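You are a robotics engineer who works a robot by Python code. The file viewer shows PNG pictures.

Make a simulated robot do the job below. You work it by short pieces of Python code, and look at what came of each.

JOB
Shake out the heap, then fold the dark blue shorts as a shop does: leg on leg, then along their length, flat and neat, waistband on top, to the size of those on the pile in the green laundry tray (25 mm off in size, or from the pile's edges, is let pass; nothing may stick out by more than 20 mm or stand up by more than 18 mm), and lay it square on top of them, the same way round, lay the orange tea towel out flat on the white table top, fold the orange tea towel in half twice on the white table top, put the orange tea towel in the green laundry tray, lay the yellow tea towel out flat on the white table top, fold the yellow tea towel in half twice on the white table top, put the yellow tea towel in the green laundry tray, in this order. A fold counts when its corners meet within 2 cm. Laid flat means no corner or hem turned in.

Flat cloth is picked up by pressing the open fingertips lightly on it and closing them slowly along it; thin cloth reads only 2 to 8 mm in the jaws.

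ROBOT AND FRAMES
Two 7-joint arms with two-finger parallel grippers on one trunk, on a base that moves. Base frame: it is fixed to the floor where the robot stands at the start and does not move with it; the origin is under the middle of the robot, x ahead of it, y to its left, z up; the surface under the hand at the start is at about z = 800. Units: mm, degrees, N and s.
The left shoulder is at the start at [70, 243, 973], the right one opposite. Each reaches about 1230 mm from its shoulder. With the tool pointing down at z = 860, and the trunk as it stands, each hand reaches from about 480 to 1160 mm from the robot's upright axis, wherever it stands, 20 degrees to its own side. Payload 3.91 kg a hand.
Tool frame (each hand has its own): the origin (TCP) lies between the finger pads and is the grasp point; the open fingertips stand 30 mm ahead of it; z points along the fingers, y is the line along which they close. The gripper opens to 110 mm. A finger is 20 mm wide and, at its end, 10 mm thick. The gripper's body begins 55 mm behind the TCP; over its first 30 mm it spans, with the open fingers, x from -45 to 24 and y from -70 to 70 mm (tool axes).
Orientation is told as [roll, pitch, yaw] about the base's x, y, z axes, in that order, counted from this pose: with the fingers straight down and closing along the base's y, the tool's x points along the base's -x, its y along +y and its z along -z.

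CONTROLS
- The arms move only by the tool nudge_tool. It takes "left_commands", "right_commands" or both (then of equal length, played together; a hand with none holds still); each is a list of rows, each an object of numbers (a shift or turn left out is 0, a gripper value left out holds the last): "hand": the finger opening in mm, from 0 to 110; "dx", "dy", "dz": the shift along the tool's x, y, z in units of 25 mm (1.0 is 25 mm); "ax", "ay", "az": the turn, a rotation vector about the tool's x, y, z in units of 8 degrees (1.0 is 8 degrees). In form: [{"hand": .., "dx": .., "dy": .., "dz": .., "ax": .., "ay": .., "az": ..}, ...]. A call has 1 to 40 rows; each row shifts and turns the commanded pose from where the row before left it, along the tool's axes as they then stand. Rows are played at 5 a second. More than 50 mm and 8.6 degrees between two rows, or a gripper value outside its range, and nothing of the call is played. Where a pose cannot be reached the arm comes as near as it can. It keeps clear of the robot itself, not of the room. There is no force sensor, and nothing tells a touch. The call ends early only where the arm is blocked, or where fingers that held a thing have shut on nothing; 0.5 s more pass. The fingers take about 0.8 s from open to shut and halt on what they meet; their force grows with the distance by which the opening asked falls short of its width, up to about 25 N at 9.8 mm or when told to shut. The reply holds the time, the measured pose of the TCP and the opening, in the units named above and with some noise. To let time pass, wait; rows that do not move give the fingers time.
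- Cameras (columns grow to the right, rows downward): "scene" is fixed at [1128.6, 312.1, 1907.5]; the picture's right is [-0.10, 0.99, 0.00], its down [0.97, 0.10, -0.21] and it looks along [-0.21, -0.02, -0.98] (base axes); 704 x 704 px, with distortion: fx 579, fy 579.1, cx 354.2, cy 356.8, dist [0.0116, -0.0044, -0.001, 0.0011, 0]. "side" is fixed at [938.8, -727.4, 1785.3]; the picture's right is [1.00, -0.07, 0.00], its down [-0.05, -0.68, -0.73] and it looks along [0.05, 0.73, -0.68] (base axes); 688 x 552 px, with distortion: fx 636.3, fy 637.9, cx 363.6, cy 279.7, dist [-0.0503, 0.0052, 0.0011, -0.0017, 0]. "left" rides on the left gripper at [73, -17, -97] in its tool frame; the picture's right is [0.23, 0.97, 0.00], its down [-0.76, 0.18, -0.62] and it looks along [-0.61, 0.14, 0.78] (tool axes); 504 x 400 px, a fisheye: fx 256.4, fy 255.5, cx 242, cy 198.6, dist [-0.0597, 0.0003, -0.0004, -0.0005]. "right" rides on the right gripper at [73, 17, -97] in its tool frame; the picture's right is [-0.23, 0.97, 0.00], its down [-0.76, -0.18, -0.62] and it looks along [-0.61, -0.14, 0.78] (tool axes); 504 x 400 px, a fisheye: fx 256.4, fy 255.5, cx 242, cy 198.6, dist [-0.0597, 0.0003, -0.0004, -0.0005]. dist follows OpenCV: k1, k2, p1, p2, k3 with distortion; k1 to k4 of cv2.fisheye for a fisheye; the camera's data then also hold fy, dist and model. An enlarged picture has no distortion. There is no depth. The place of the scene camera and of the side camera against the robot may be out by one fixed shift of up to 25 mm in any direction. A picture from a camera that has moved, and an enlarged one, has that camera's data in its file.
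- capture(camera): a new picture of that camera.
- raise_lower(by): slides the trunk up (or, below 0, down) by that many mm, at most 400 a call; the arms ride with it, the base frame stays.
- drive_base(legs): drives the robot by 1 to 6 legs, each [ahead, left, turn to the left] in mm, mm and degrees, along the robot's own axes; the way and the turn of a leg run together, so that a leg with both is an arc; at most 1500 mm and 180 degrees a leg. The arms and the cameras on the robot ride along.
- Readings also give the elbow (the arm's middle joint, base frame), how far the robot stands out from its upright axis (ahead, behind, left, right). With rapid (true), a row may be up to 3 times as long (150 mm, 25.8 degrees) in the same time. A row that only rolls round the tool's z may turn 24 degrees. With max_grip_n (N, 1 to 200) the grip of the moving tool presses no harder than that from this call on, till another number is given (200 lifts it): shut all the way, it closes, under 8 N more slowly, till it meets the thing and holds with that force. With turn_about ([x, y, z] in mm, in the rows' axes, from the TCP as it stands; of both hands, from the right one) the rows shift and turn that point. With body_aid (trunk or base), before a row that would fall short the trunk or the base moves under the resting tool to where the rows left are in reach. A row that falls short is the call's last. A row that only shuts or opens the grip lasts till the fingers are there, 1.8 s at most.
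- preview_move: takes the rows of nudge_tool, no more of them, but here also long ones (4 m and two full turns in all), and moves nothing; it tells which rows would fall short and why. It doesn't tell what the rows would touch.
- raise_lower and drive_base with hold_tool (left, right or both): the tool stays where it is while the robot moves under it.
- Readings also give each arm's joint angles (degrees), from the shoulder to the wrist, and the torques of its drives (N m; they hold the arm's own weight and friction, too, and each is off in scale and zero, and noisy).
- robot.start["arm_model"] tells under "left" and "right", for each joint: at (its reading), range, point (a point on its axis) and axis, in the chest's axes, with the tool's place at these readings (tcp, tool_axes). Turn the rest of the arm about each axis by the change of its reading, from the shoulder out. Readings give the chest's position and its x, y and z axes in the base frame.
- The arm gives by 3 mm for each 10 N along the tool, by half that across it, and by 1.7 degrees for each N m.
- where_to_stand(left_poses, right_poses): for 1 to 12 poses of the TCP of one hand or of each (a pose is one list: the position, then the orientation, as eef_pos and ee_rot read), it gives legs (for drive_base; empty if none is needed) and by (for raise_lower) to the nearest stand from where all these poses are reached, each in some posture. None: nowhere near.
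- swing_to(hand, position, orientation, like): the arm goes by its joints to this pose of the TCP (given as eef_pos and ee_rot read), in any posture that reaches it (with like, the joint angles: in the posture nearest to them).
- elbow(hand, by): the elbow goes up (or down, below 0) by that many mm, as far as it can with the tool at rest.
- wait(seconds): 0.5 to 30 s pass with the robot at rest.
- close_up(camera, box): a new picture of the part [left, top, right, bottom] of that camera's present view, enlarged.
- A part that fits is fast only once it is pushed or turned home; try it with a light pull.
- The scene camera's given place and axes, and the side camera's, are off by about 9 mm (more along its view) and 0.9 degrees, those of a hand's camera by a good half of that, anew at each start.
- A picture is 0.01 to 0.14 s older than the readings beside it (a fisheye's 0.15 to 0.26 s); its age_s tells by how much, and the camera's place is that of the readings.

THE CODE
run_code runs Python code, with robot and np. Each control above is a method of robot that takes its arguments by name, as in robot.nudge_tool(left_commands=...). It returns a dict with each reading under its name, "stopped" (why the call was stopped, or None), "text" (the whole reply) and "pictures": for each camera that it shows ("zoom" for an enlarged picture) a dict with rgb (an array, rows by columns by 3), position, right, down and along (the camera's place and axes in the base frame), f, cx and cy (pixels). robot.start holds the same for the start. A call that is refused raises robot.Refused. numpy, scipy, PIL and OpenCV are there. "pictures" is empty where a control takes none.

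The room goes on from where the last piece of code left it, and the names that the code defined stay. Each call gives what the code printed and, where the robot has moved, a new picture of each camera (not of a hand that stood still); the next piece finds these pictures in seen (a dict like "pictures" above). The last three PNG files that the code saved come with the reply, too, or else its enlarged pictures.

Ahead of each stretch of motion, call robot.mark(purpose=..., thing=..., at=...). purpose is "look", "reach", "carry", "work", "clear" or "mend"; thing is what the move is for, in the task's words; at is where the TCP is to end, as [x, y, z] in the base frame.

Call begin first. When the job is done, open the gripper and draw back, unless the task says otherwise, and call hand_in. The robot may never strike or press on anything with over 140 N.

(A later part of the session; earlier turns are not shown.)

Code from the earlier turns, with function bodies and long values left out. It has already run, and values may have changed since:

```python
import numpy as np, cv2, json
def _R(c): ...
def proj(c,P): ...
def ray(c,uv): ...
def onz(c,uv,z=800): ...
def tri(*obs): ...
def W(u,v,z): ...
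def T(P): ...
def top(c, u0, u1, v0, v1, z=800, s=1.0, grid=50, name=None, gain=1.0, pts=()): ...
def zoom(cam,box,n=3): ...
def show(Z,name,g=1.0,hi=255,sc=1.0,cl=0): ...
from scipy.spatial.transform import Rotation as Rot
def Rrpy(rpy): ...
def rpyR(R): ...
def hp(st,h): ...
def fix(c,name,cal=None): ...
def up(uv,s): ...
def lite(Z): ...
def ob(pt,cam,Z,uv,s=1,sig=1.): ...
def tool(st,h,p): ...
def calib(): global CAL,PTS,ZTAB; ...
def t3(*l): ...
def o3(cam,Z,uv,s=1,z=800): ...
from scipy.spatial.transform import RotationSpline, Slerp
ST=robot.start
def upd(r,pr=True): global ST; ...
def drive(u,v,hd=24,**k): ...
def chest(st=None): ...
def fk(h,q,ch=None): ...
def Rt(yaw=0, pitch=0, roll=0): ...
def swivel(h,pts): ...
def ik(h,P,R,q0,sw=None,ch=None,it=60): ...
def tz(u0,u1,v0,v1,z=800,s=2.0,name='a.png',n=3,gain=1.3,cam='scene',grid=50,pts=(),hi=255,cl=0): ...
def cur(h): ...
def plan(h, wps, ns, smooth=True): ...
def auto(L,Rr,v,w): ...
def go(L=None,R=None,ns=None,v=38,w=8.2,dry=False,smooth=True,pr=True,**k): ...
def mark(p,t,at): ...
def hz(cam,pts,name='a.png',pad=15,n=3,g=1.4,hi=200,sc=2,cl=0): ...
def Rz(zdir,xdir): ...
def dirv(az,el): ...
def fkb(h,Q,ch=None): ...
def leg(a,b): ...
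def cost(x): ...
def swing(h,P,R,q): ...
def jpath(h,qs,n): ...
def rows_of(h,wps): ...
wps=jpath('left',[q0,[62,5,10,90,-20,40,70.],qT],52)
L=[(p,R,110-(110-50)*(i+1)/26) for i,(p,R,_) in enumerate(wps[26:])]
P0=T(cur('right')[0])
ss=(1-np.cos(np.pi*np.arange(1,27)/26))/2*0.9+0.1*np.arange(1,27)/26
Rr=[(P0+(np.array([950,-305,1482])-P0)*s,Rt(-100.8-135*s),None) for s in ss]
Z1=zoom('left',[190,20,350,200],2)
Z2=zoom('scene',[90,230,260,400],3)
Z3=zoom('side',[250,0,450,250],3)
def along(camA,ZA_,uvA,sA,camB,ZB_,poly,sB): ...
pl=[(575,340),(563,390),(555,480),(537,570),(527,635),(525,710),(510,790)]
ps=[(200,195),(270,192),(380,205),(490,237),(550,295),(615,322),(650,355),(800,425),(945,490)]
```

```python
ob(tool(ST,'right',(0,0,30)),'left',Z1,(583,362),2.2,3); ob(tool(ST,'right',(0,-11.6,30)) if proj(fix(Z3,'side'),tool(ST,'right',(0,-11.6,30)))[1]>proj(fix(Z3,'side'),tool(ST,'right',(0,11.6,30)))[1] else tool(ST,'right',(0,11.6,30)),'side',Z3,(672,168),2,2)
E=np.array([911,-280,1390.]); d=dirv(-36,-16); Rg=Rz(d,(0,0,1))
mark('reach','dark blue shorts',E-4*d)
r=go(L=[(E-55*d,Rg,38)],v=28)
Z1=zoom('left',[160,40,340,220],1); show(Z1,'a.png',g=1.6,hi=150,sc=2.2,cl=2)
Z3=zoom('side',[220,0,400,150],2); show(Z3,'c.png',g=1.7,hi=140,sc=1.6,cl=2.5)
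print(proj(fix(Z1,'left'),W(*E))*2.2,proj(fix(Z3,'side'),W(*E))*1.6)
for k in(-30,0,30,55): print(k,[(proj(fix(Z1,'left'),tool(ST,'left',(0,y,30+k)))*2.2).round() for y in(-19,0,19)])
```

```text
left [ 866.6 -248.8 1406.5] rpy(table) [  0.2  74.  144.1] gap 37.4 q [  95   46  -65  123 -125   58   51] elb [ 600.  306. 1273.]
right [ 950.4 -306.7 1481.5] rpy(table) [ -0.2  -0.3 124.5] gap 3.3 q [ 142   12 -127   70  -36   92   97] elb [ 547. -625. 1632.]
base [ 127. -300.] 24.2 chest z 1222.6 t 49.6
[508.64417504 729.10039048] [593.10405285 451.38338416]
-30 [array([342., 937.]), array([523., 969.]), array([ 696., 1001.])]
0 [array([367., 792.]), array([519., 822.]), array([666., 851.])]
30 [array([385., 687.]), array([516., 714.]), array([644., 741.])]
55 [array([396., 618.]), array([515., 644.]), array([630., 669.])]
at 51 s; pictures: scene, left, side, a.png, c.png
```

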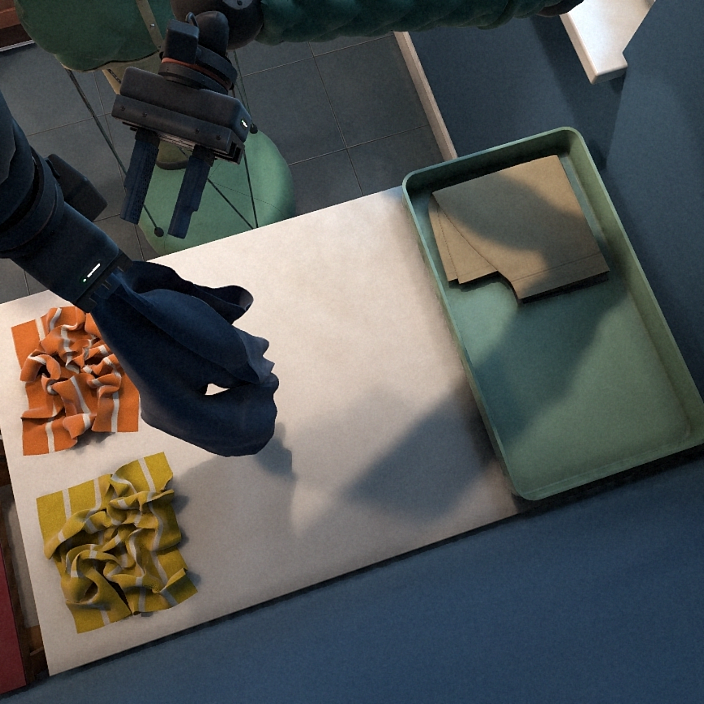

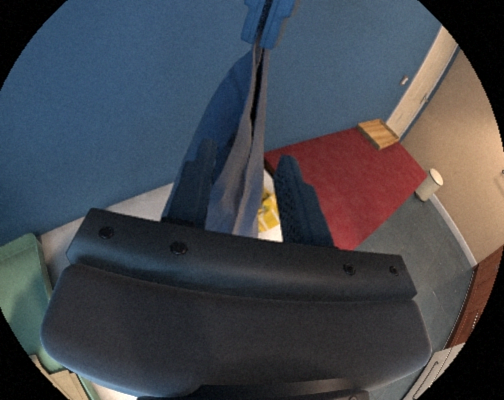

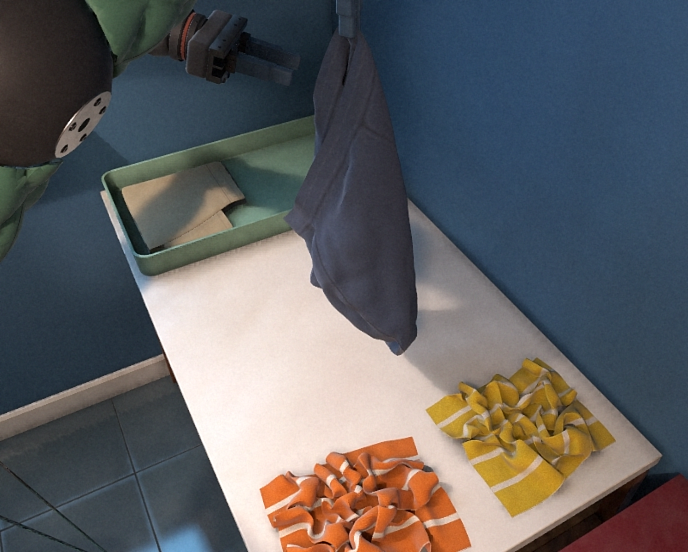

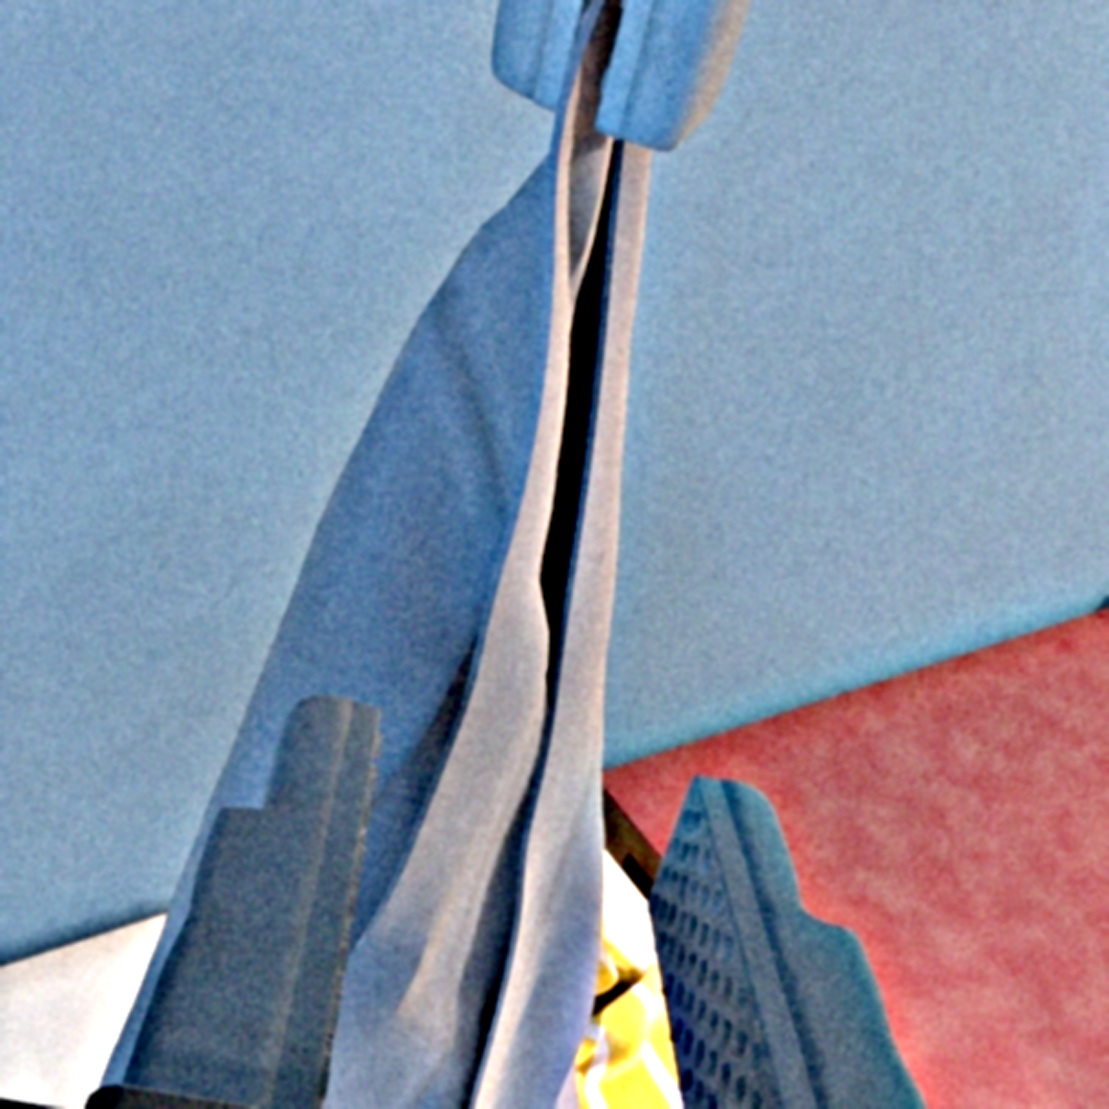

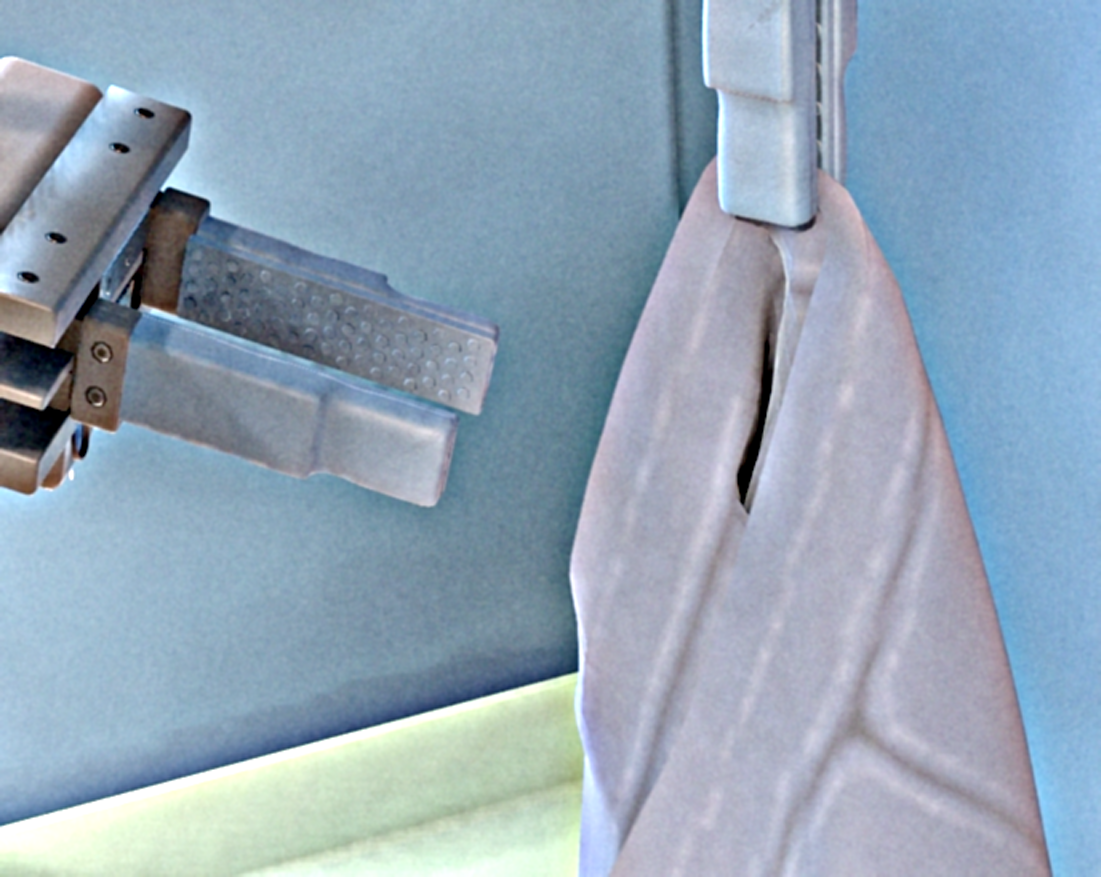

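```python
r=go(L=[(E-3*d+[0,0,-2],Rg,38),(None,None,0),(None,None,0)],ns=[4,4,1])
Z3=zoom('side',[220,0,400,150],1); show(Z3,'c.png',g=1.7,hi=140,sc=1.6,cl=2)
```

```text
left [ 906.5 -278.2 1390.1] rpy(table) [ -0.4  73.8 143.5] gap 2.2 q [  93   42  -67  118 -128   56   50] elb [ 626.  276. 1265.]
right [ 949.9 -306.1 1481.8] rpy(table) [ -0.2  -0.3 124.5] gap 3.3 q [ 142   12 -127   70  -36   91   97] elb [ 547. -626. 1633.]
base [ 127. -300.] 24.2 chest z 1224.1 t 60.8
at 61 s; pictures: scene, left, side, c.png
```

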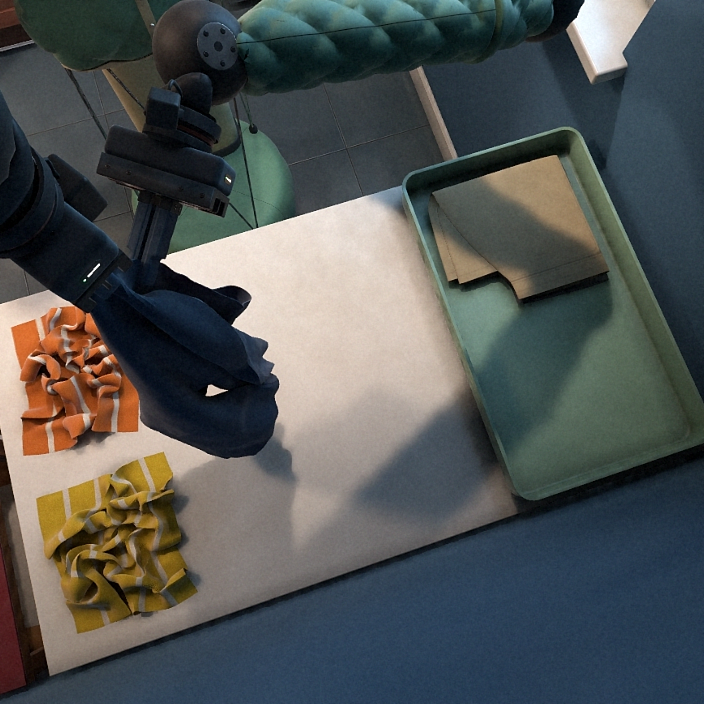

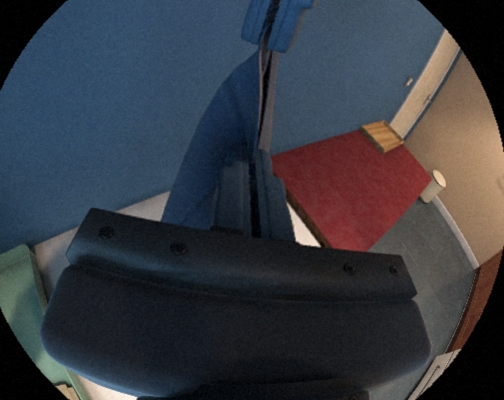

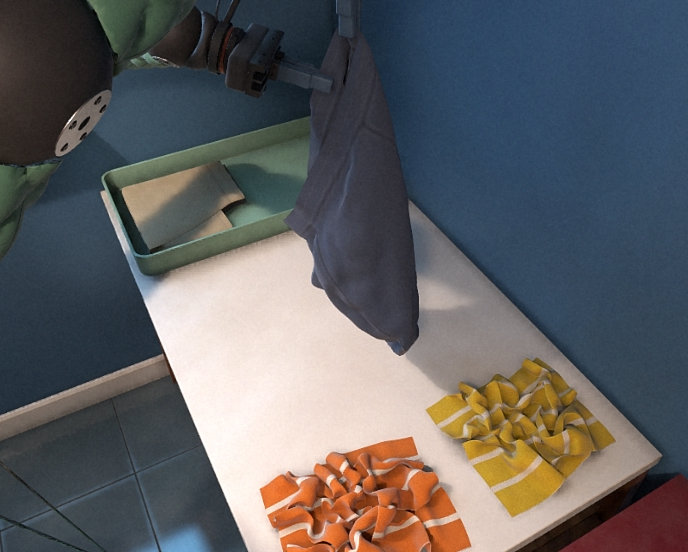

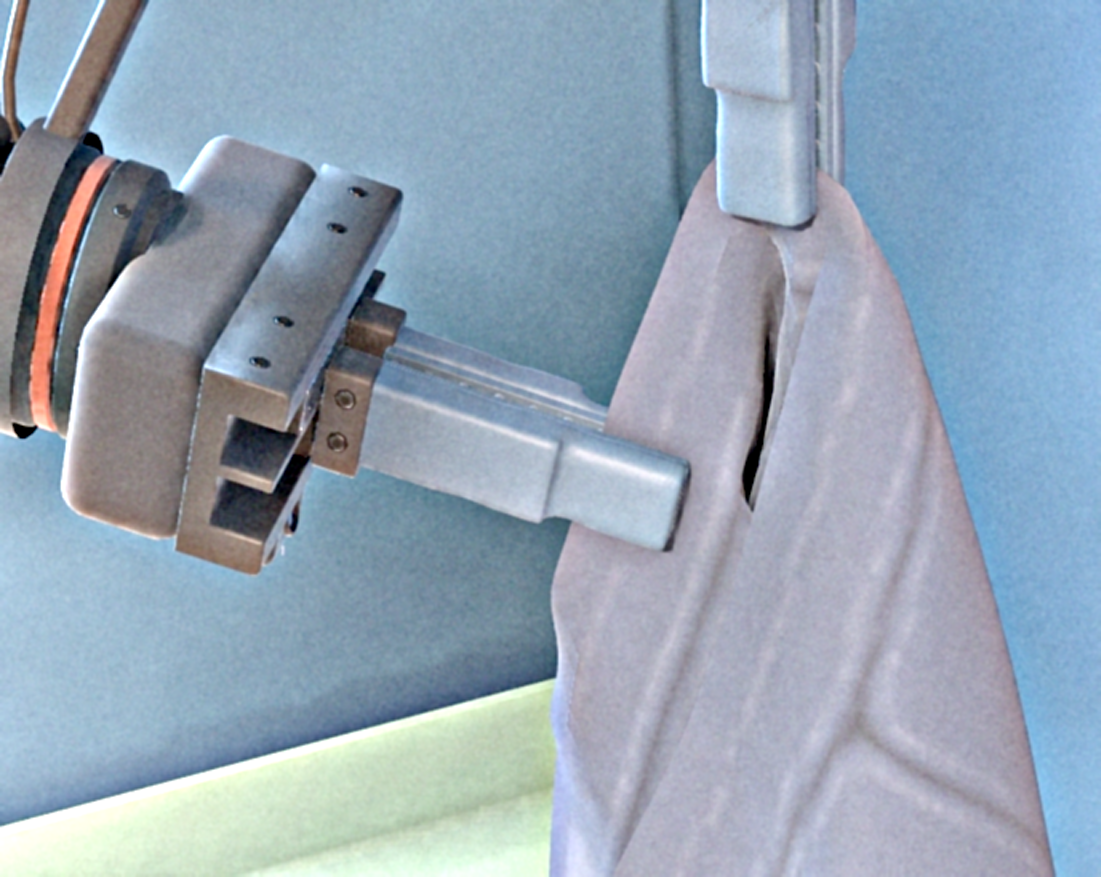

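```python
L=[(None,None,None),((900,-272,1392),None,None),((880,-230,1440),Rz(dirv(-20,-50),dirv(-20,40)),None),((860,-160,1500),Rt(180),None)]
Rr=[((950,-305,1485),None,40),((960,-380,1515),Rt(-222),45),((930,-520,1400),Rt(-200,roll=30),50),((860,-500,1180),Rt(180,roll=70),50)]
go(L=L,R=Rr,ns=[3,4,7,9],dry=True)
mark('reach','dark blue shorts',(860,-500,1180))
r=go(L=L,R=Rr,ns=[3,4,7,9])
```

```text
rows [3, 4, 7, 9] max step 32.3
every row is in reach
left [ 857.6 -159.8 1501.1] rpy(table) [ -0.2   0.  180. ] gap 2.2 q [129  34 -94  87 -58 109  57] elb [ 564.  217. 1518.]
right [ 860.5 -500.9 1178.9] rpy(table) [ -70.2   -0.2 -180. ] gap 51.1 q [ 103   63 -104  109  -19   46   14] elb [  473. -1008.  1279.]
base [ 127. -300.] 24.2 chest z 1222.7 t 67.3
at 67 s; pictures: scene, right, left, side
```

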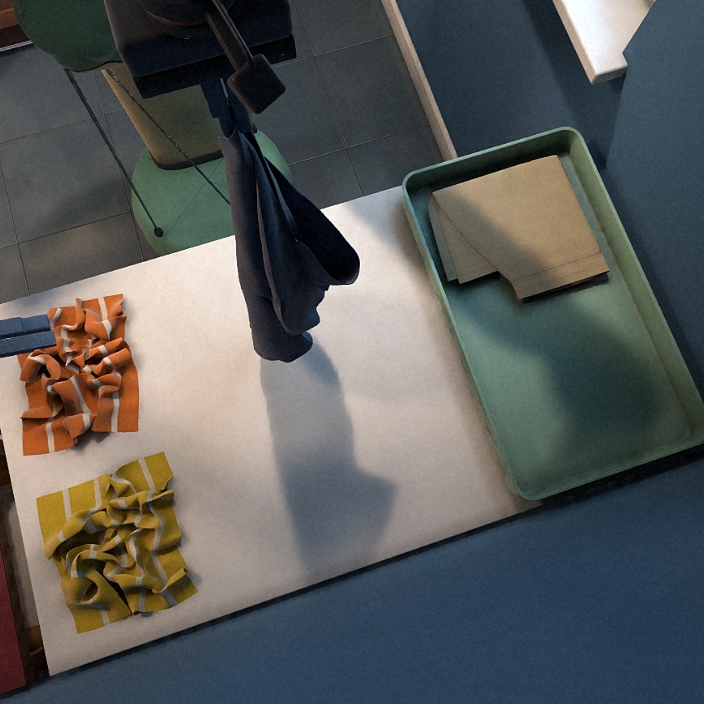

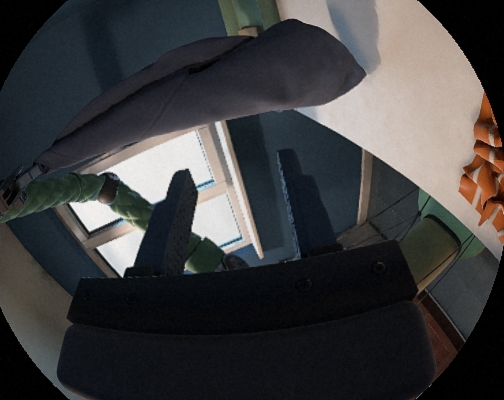

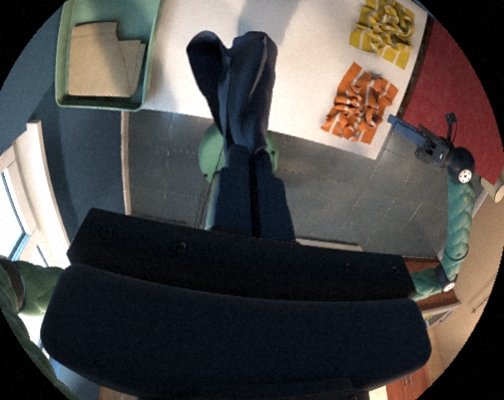

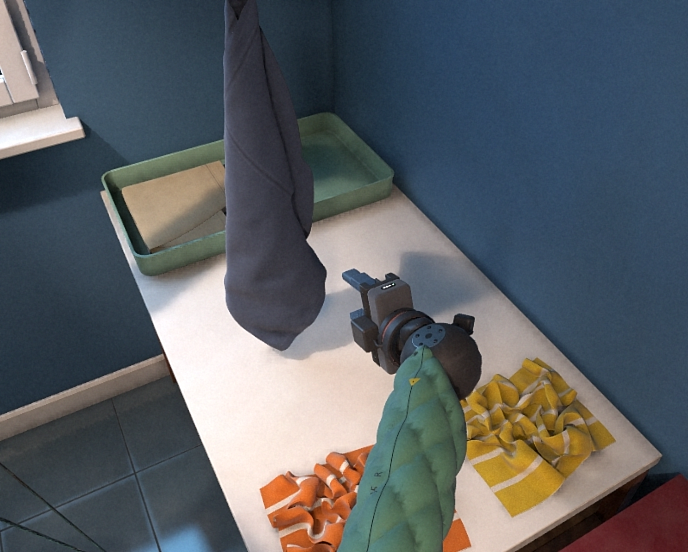

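```python
Z2=zoom('scene',[170,70,400,370],2); show(Z2,'a.png',g=2,hi=120,sc=1.8,cl=1.8)
Z1=zoom('left',[170,20,310,170],2); show(Z1,'b.png',g=2,hi=120,sc=2.2,cl=1.8)
Z3=zoom('side',[150,0,400,270],2); show(Z3,'c.png',g=1.7,hi=140,sc=2,cl=2.5)
```

```text
at 72 s; pictures: a.png, b.png, c.png
```

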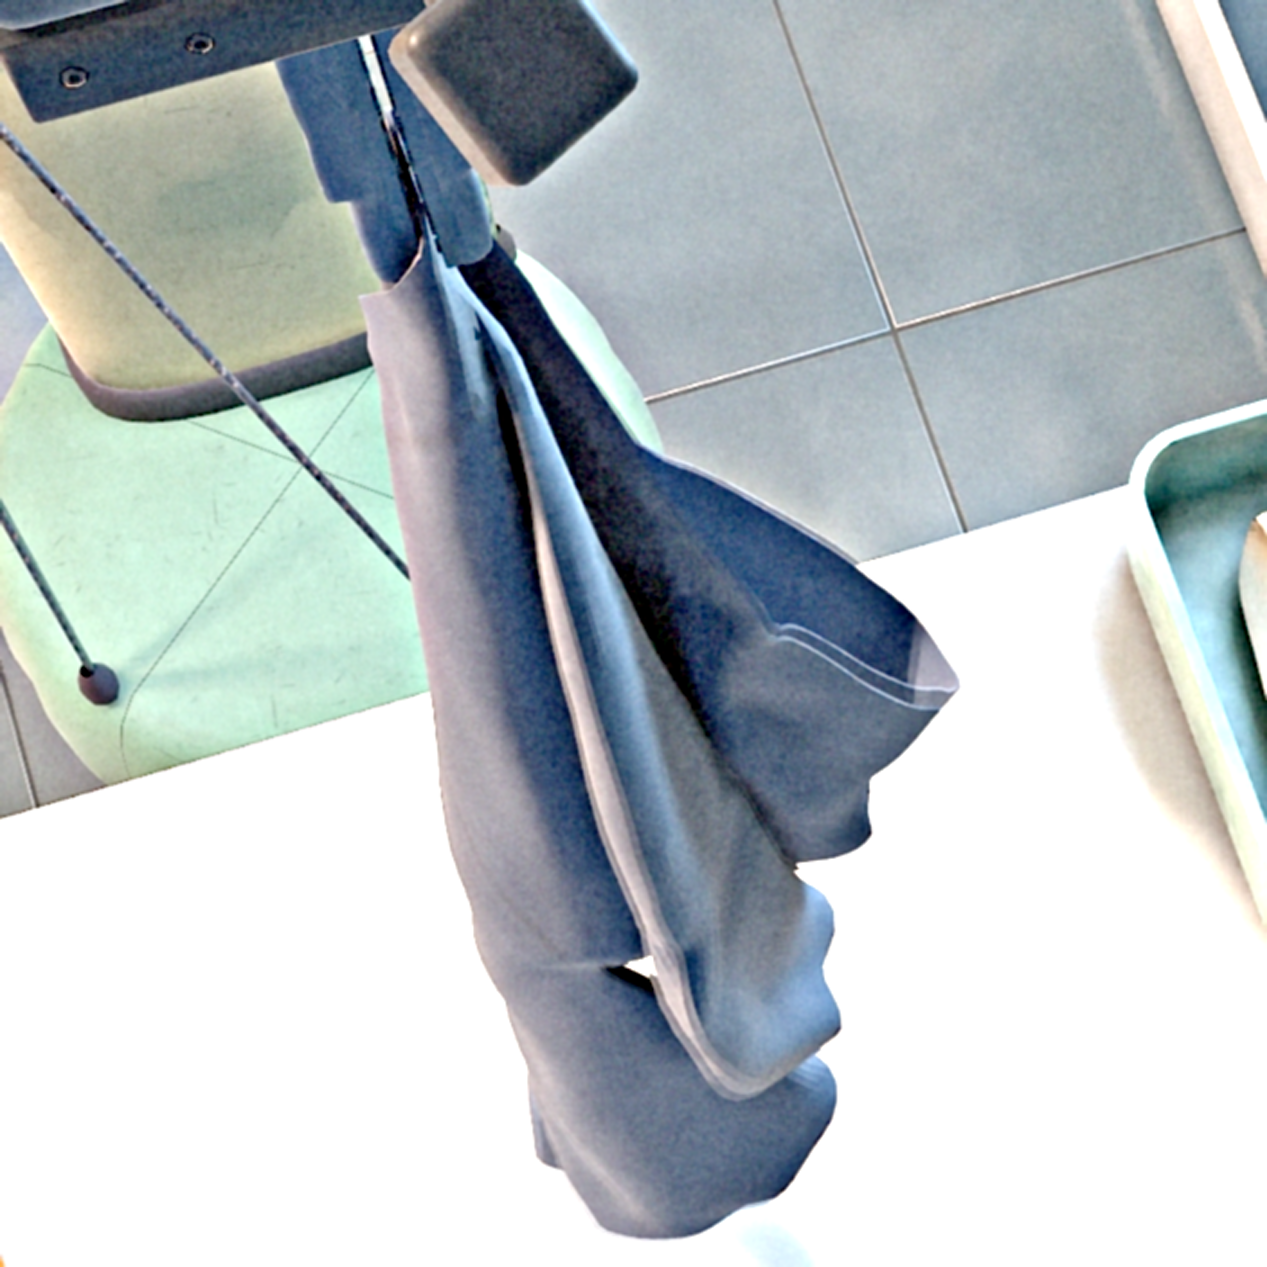

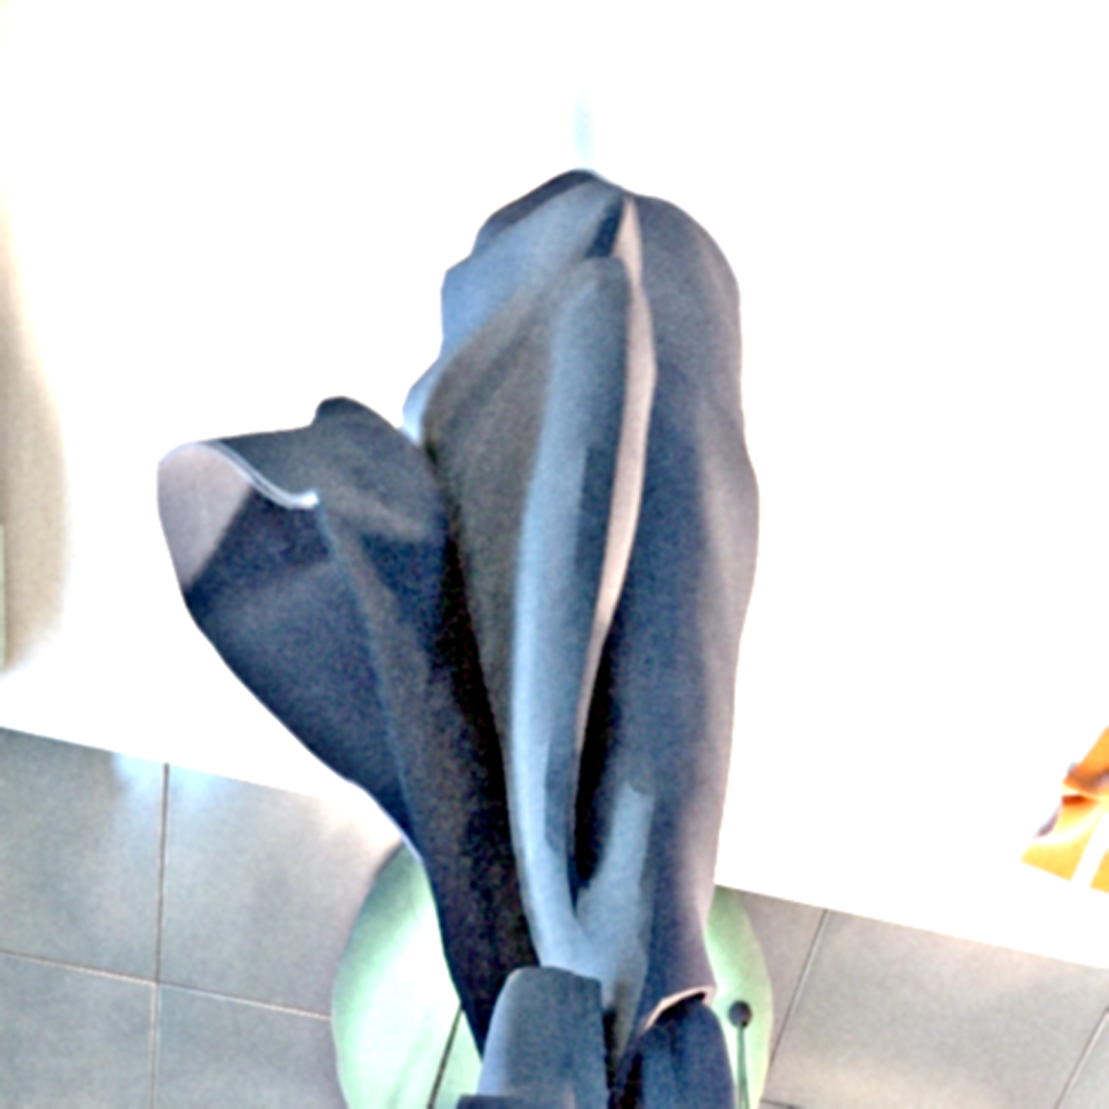

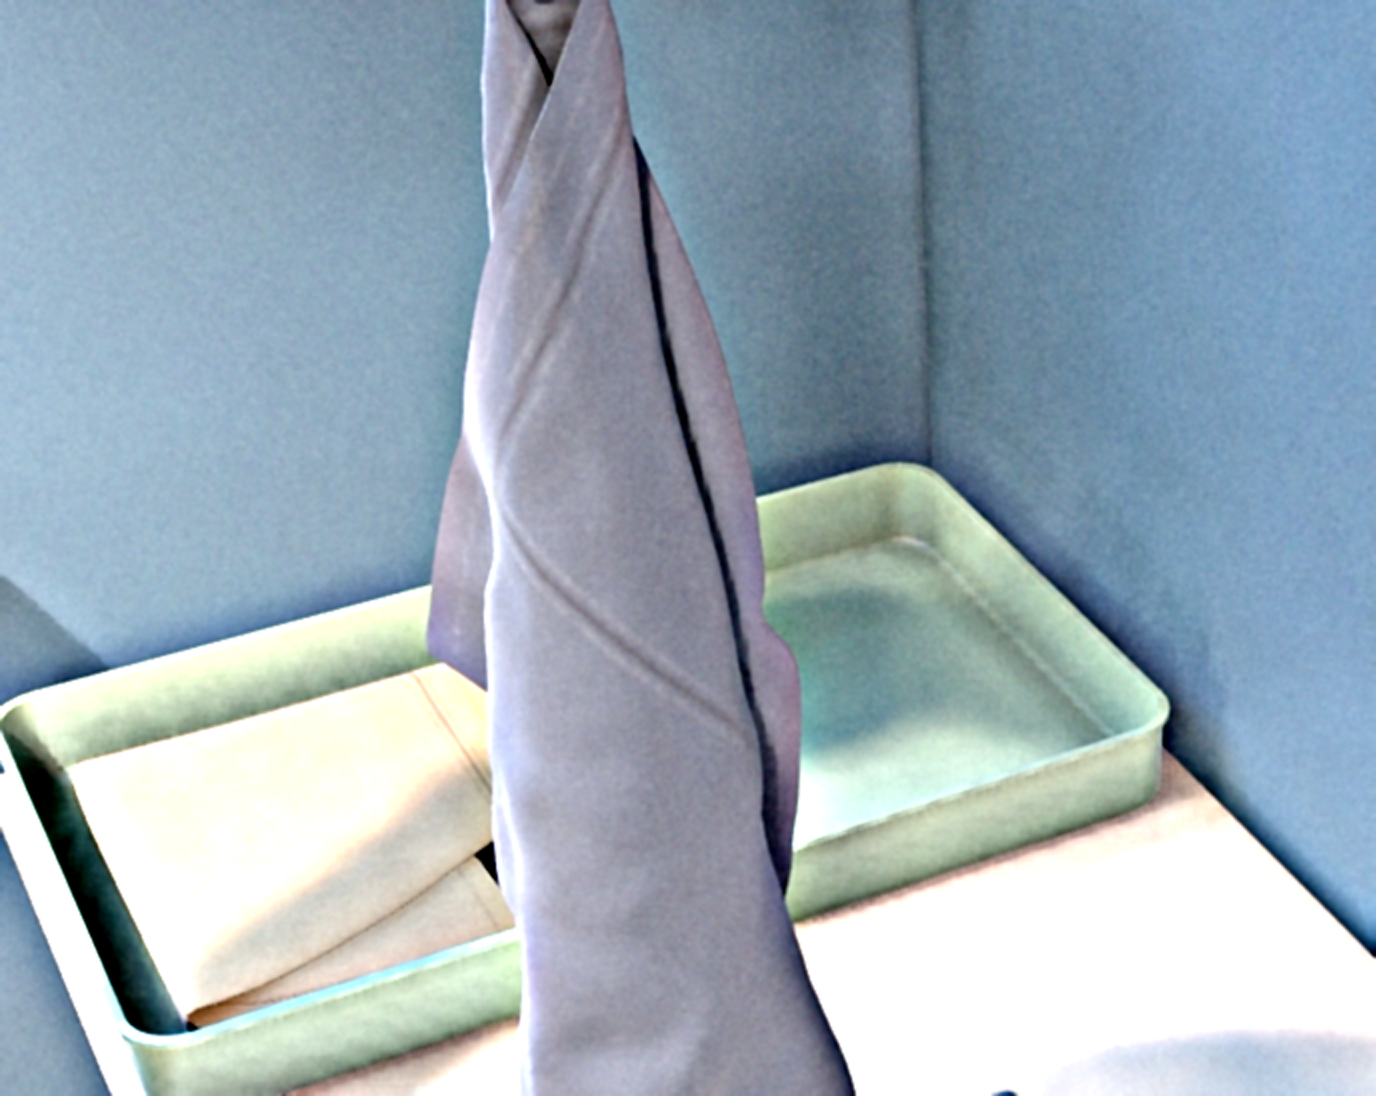

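```python
print('tip',t3(('scene',Z2,(955,690),1.8),('left',Z1,(170,455),2.2)))
print('kink',t3(('scene',Z2,(785,632),1.8),('left',Z1,(310,500),2.2)))
print('k2',t3(('scene',Z2,(640,445),1.8),('left',Z1,(420,860),2.2)))
print('low',t3(('scene',Z2,(868,780),1.8),('left',Z1,(312,425),2.2)))
print('side',along('side',Z3,(430,650),2,'scene',Z2,[(640,445),(860,565),(915,615),(958,685),(900,690),(785,630)],1.8))
print('near edge',along('left',Z1,(187,600),2.2,'scene',Z2,[(640,445),(860,565),(915,615),(958,685)],1.8))
```

```text
tip (array([ 845.,  -38., 1144.]), [0.5, 0.5])
kink (array([ 868.,  -98., 1274.]), [1.5, 1.5])
k2 (array([ 785., -126., 1250.]), [5.8, 5.8])
low (array([ 858.,  -74., 1122.]), [0.4, 0.4])
side (array([ 792.1,  -76.4, 1181.2]), 0.1, array([796., 530.]))
near edge (array([ 793. ,  -35.2, 1096.2]), 0.4, array([915., 615.]))
at 72 s; pictures: none, as the robot has not moved
```

```python
d=dirv(23,-30); Dg=np.array([910,-190,0])+125*dirv(203,0)+[0,0,1142]; Rg=Rz(d,dirv(-67,0))
P0=T(cur('left')[0]); PR=T(cur('right')[0]); RR=cur('right')[1]; n=16; ss=(1-np.cos(np.pi*np.arange(1,n+1)/n))/2*.6+.4*np.arange(1,n+1)/n
sl=Slerp([0,1],Rot.from_matrix([RR,Rg]))
L=[(P0+(np.array([910,-190,1500])-P0)*s,Rt(180+100*s),None) for s in ss]
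Rr=[(PR+(Dg-130*d-PR)*s+np.array([-40,-30,0])*np.sin(np.pi*s),sl(s).as_matrix(),44) for s in ss]
print(rows_of('left',L)[1:],rows_of('right',Rr)[1:])
go(L=L,R=Rr,ns=[1]*n,smooth=False,dry=True)
```

```text
(np.float64(4.870454290926053), np.float64(8.3528)) (np.float64(23.17176002162978), np.float64(5.65097332501225))
rows [1, 1, 1, 1, 1, 1, 1, 1, 1, 1, 1, 1, 1, 1, 1, 1] max step 23.2
right hand would fall short: row 11, 12, 13, 14, 15, 16 (row 11: joint 4 at its end (1 is at the shoulder); short by 11.0 mm and 3.0 degrees; another posture of the arm reaches the last pose; with body_aid the robot looks for a place from which the rows are in reach)
at 75 s; pictures: scene, side
```

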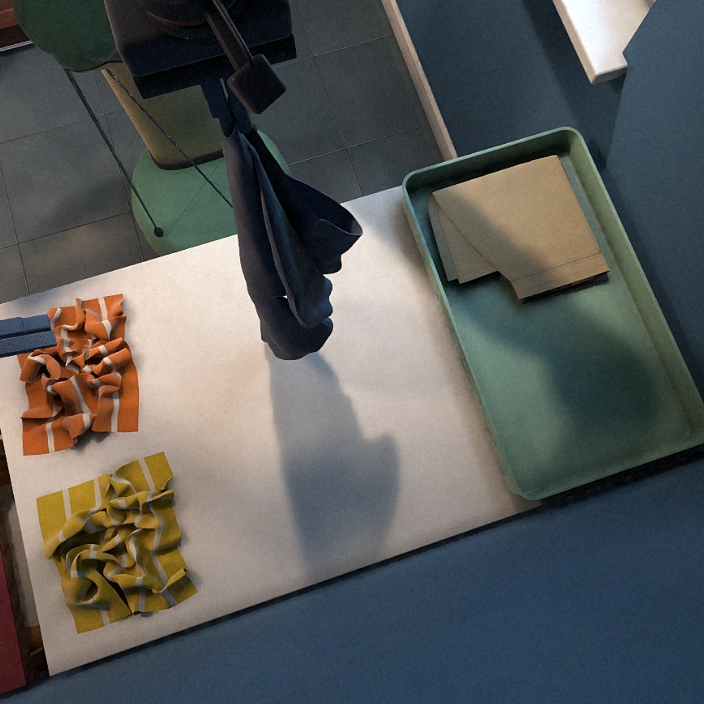

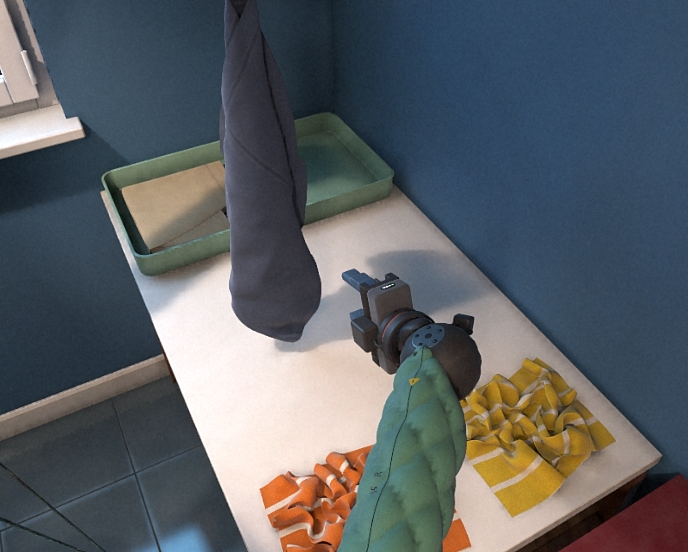

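```python
d=dirv(30,-35); PLg=np.array([975,-130,1470.]); Dg=PLg+125*dirv(203,0)+[0,0,-358]; Rg=Rz(d,dirv(-60,0))
sl=Slerp([0,1],Rot.from_matrix([RR,Rg]))
L=[(P0+(PLg-P0)*np.array([s,s,s**3]),Rt(180+100*s),None) for s in ss]
Rr=[(PR+(Dg-125*d-PR)*s+np.array([-25,-20,0])*np.sin(np.pi*s),sl(s).as_matrix(),44) for s in ss]
t=robot.preview_move(left_commands=rows_of('left',L)[0],right_commands=rows_of('right',Rr)[0])['text']; print(t)
if 'every row' in t:
    mark('reach','dark blue shorts',Dg)
    r=go(L=L,R=Rr,ns=[1]*n,smooth=False)
```

```text
every row is in reach
left [ 972.8 -129.8 1471.1] rpy(table) [  0.2   0.2 -80.1] gap 2.2 q [ 136   26 -118   73  -52   98  139] elb [ 560.  156. 1570.]
right [ 772.2 -230.7 1183. ] rpy(table) [-54.9   0.  120. ] gap 44.0 q [ 146   14 -136  132   36  -38   34] elb [ 521. -652. 1647.]
base [ 127. -300.] 24.3 chest z 1222.9 t 82.1
at 82 s; pictures: scene, right, left, side
```

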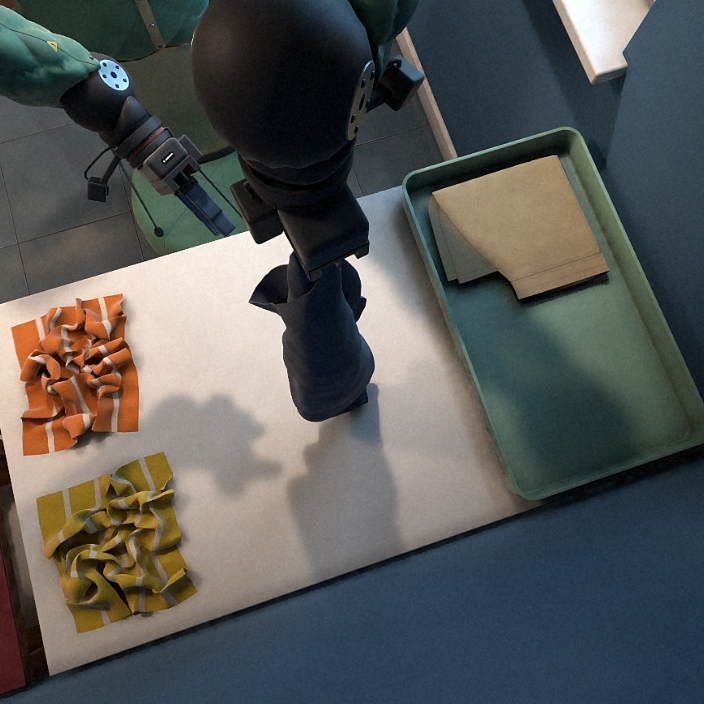

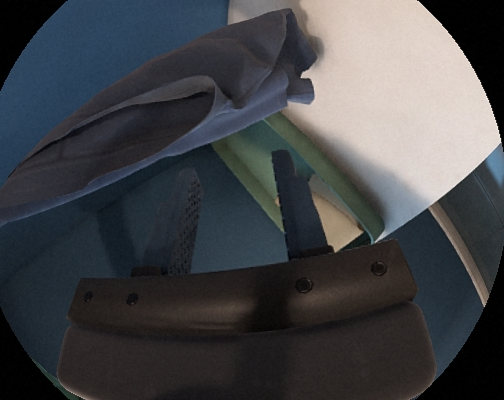

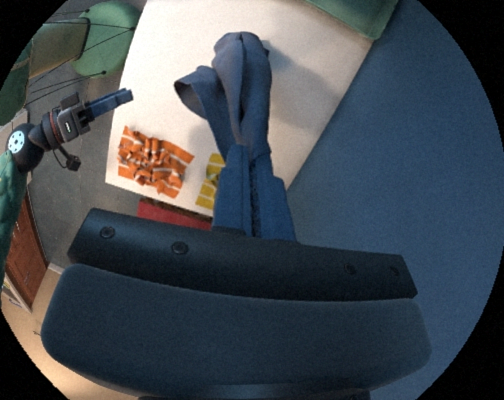

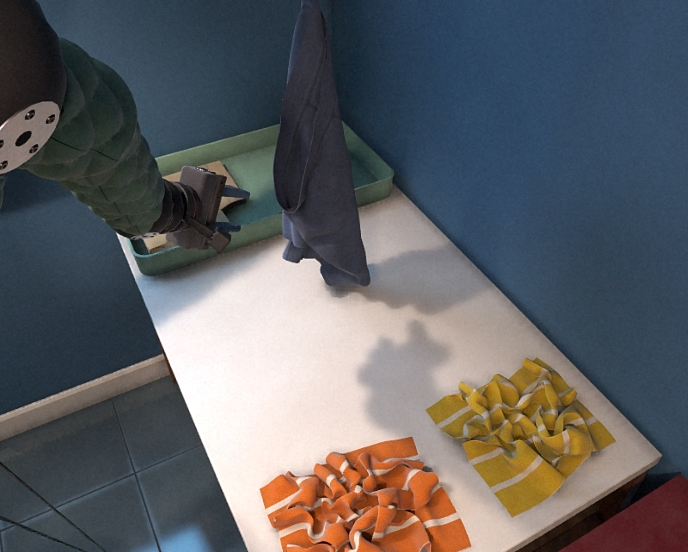

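```python
Z1=zoom('right',[130,30,290,170],2); show(Z1,'a.png',g=1.8,hi=140,sc=2.4,cl=2.5)
Z3=zoom('side',[230,130,370,270],2); show(Z3,'c.png',g=1.8,hi=130,sc=1.8,cl=2.5)
Z2=zoom('scene',[230,240,350,360],2); show(Z2,'b.png',g=2,hi=120,sc=1.4,cl=2)
Z4=zoom('left',[160,40,260,140],1)
```

```text
at 84 s; pictures: a.png, c.png, b.png
```

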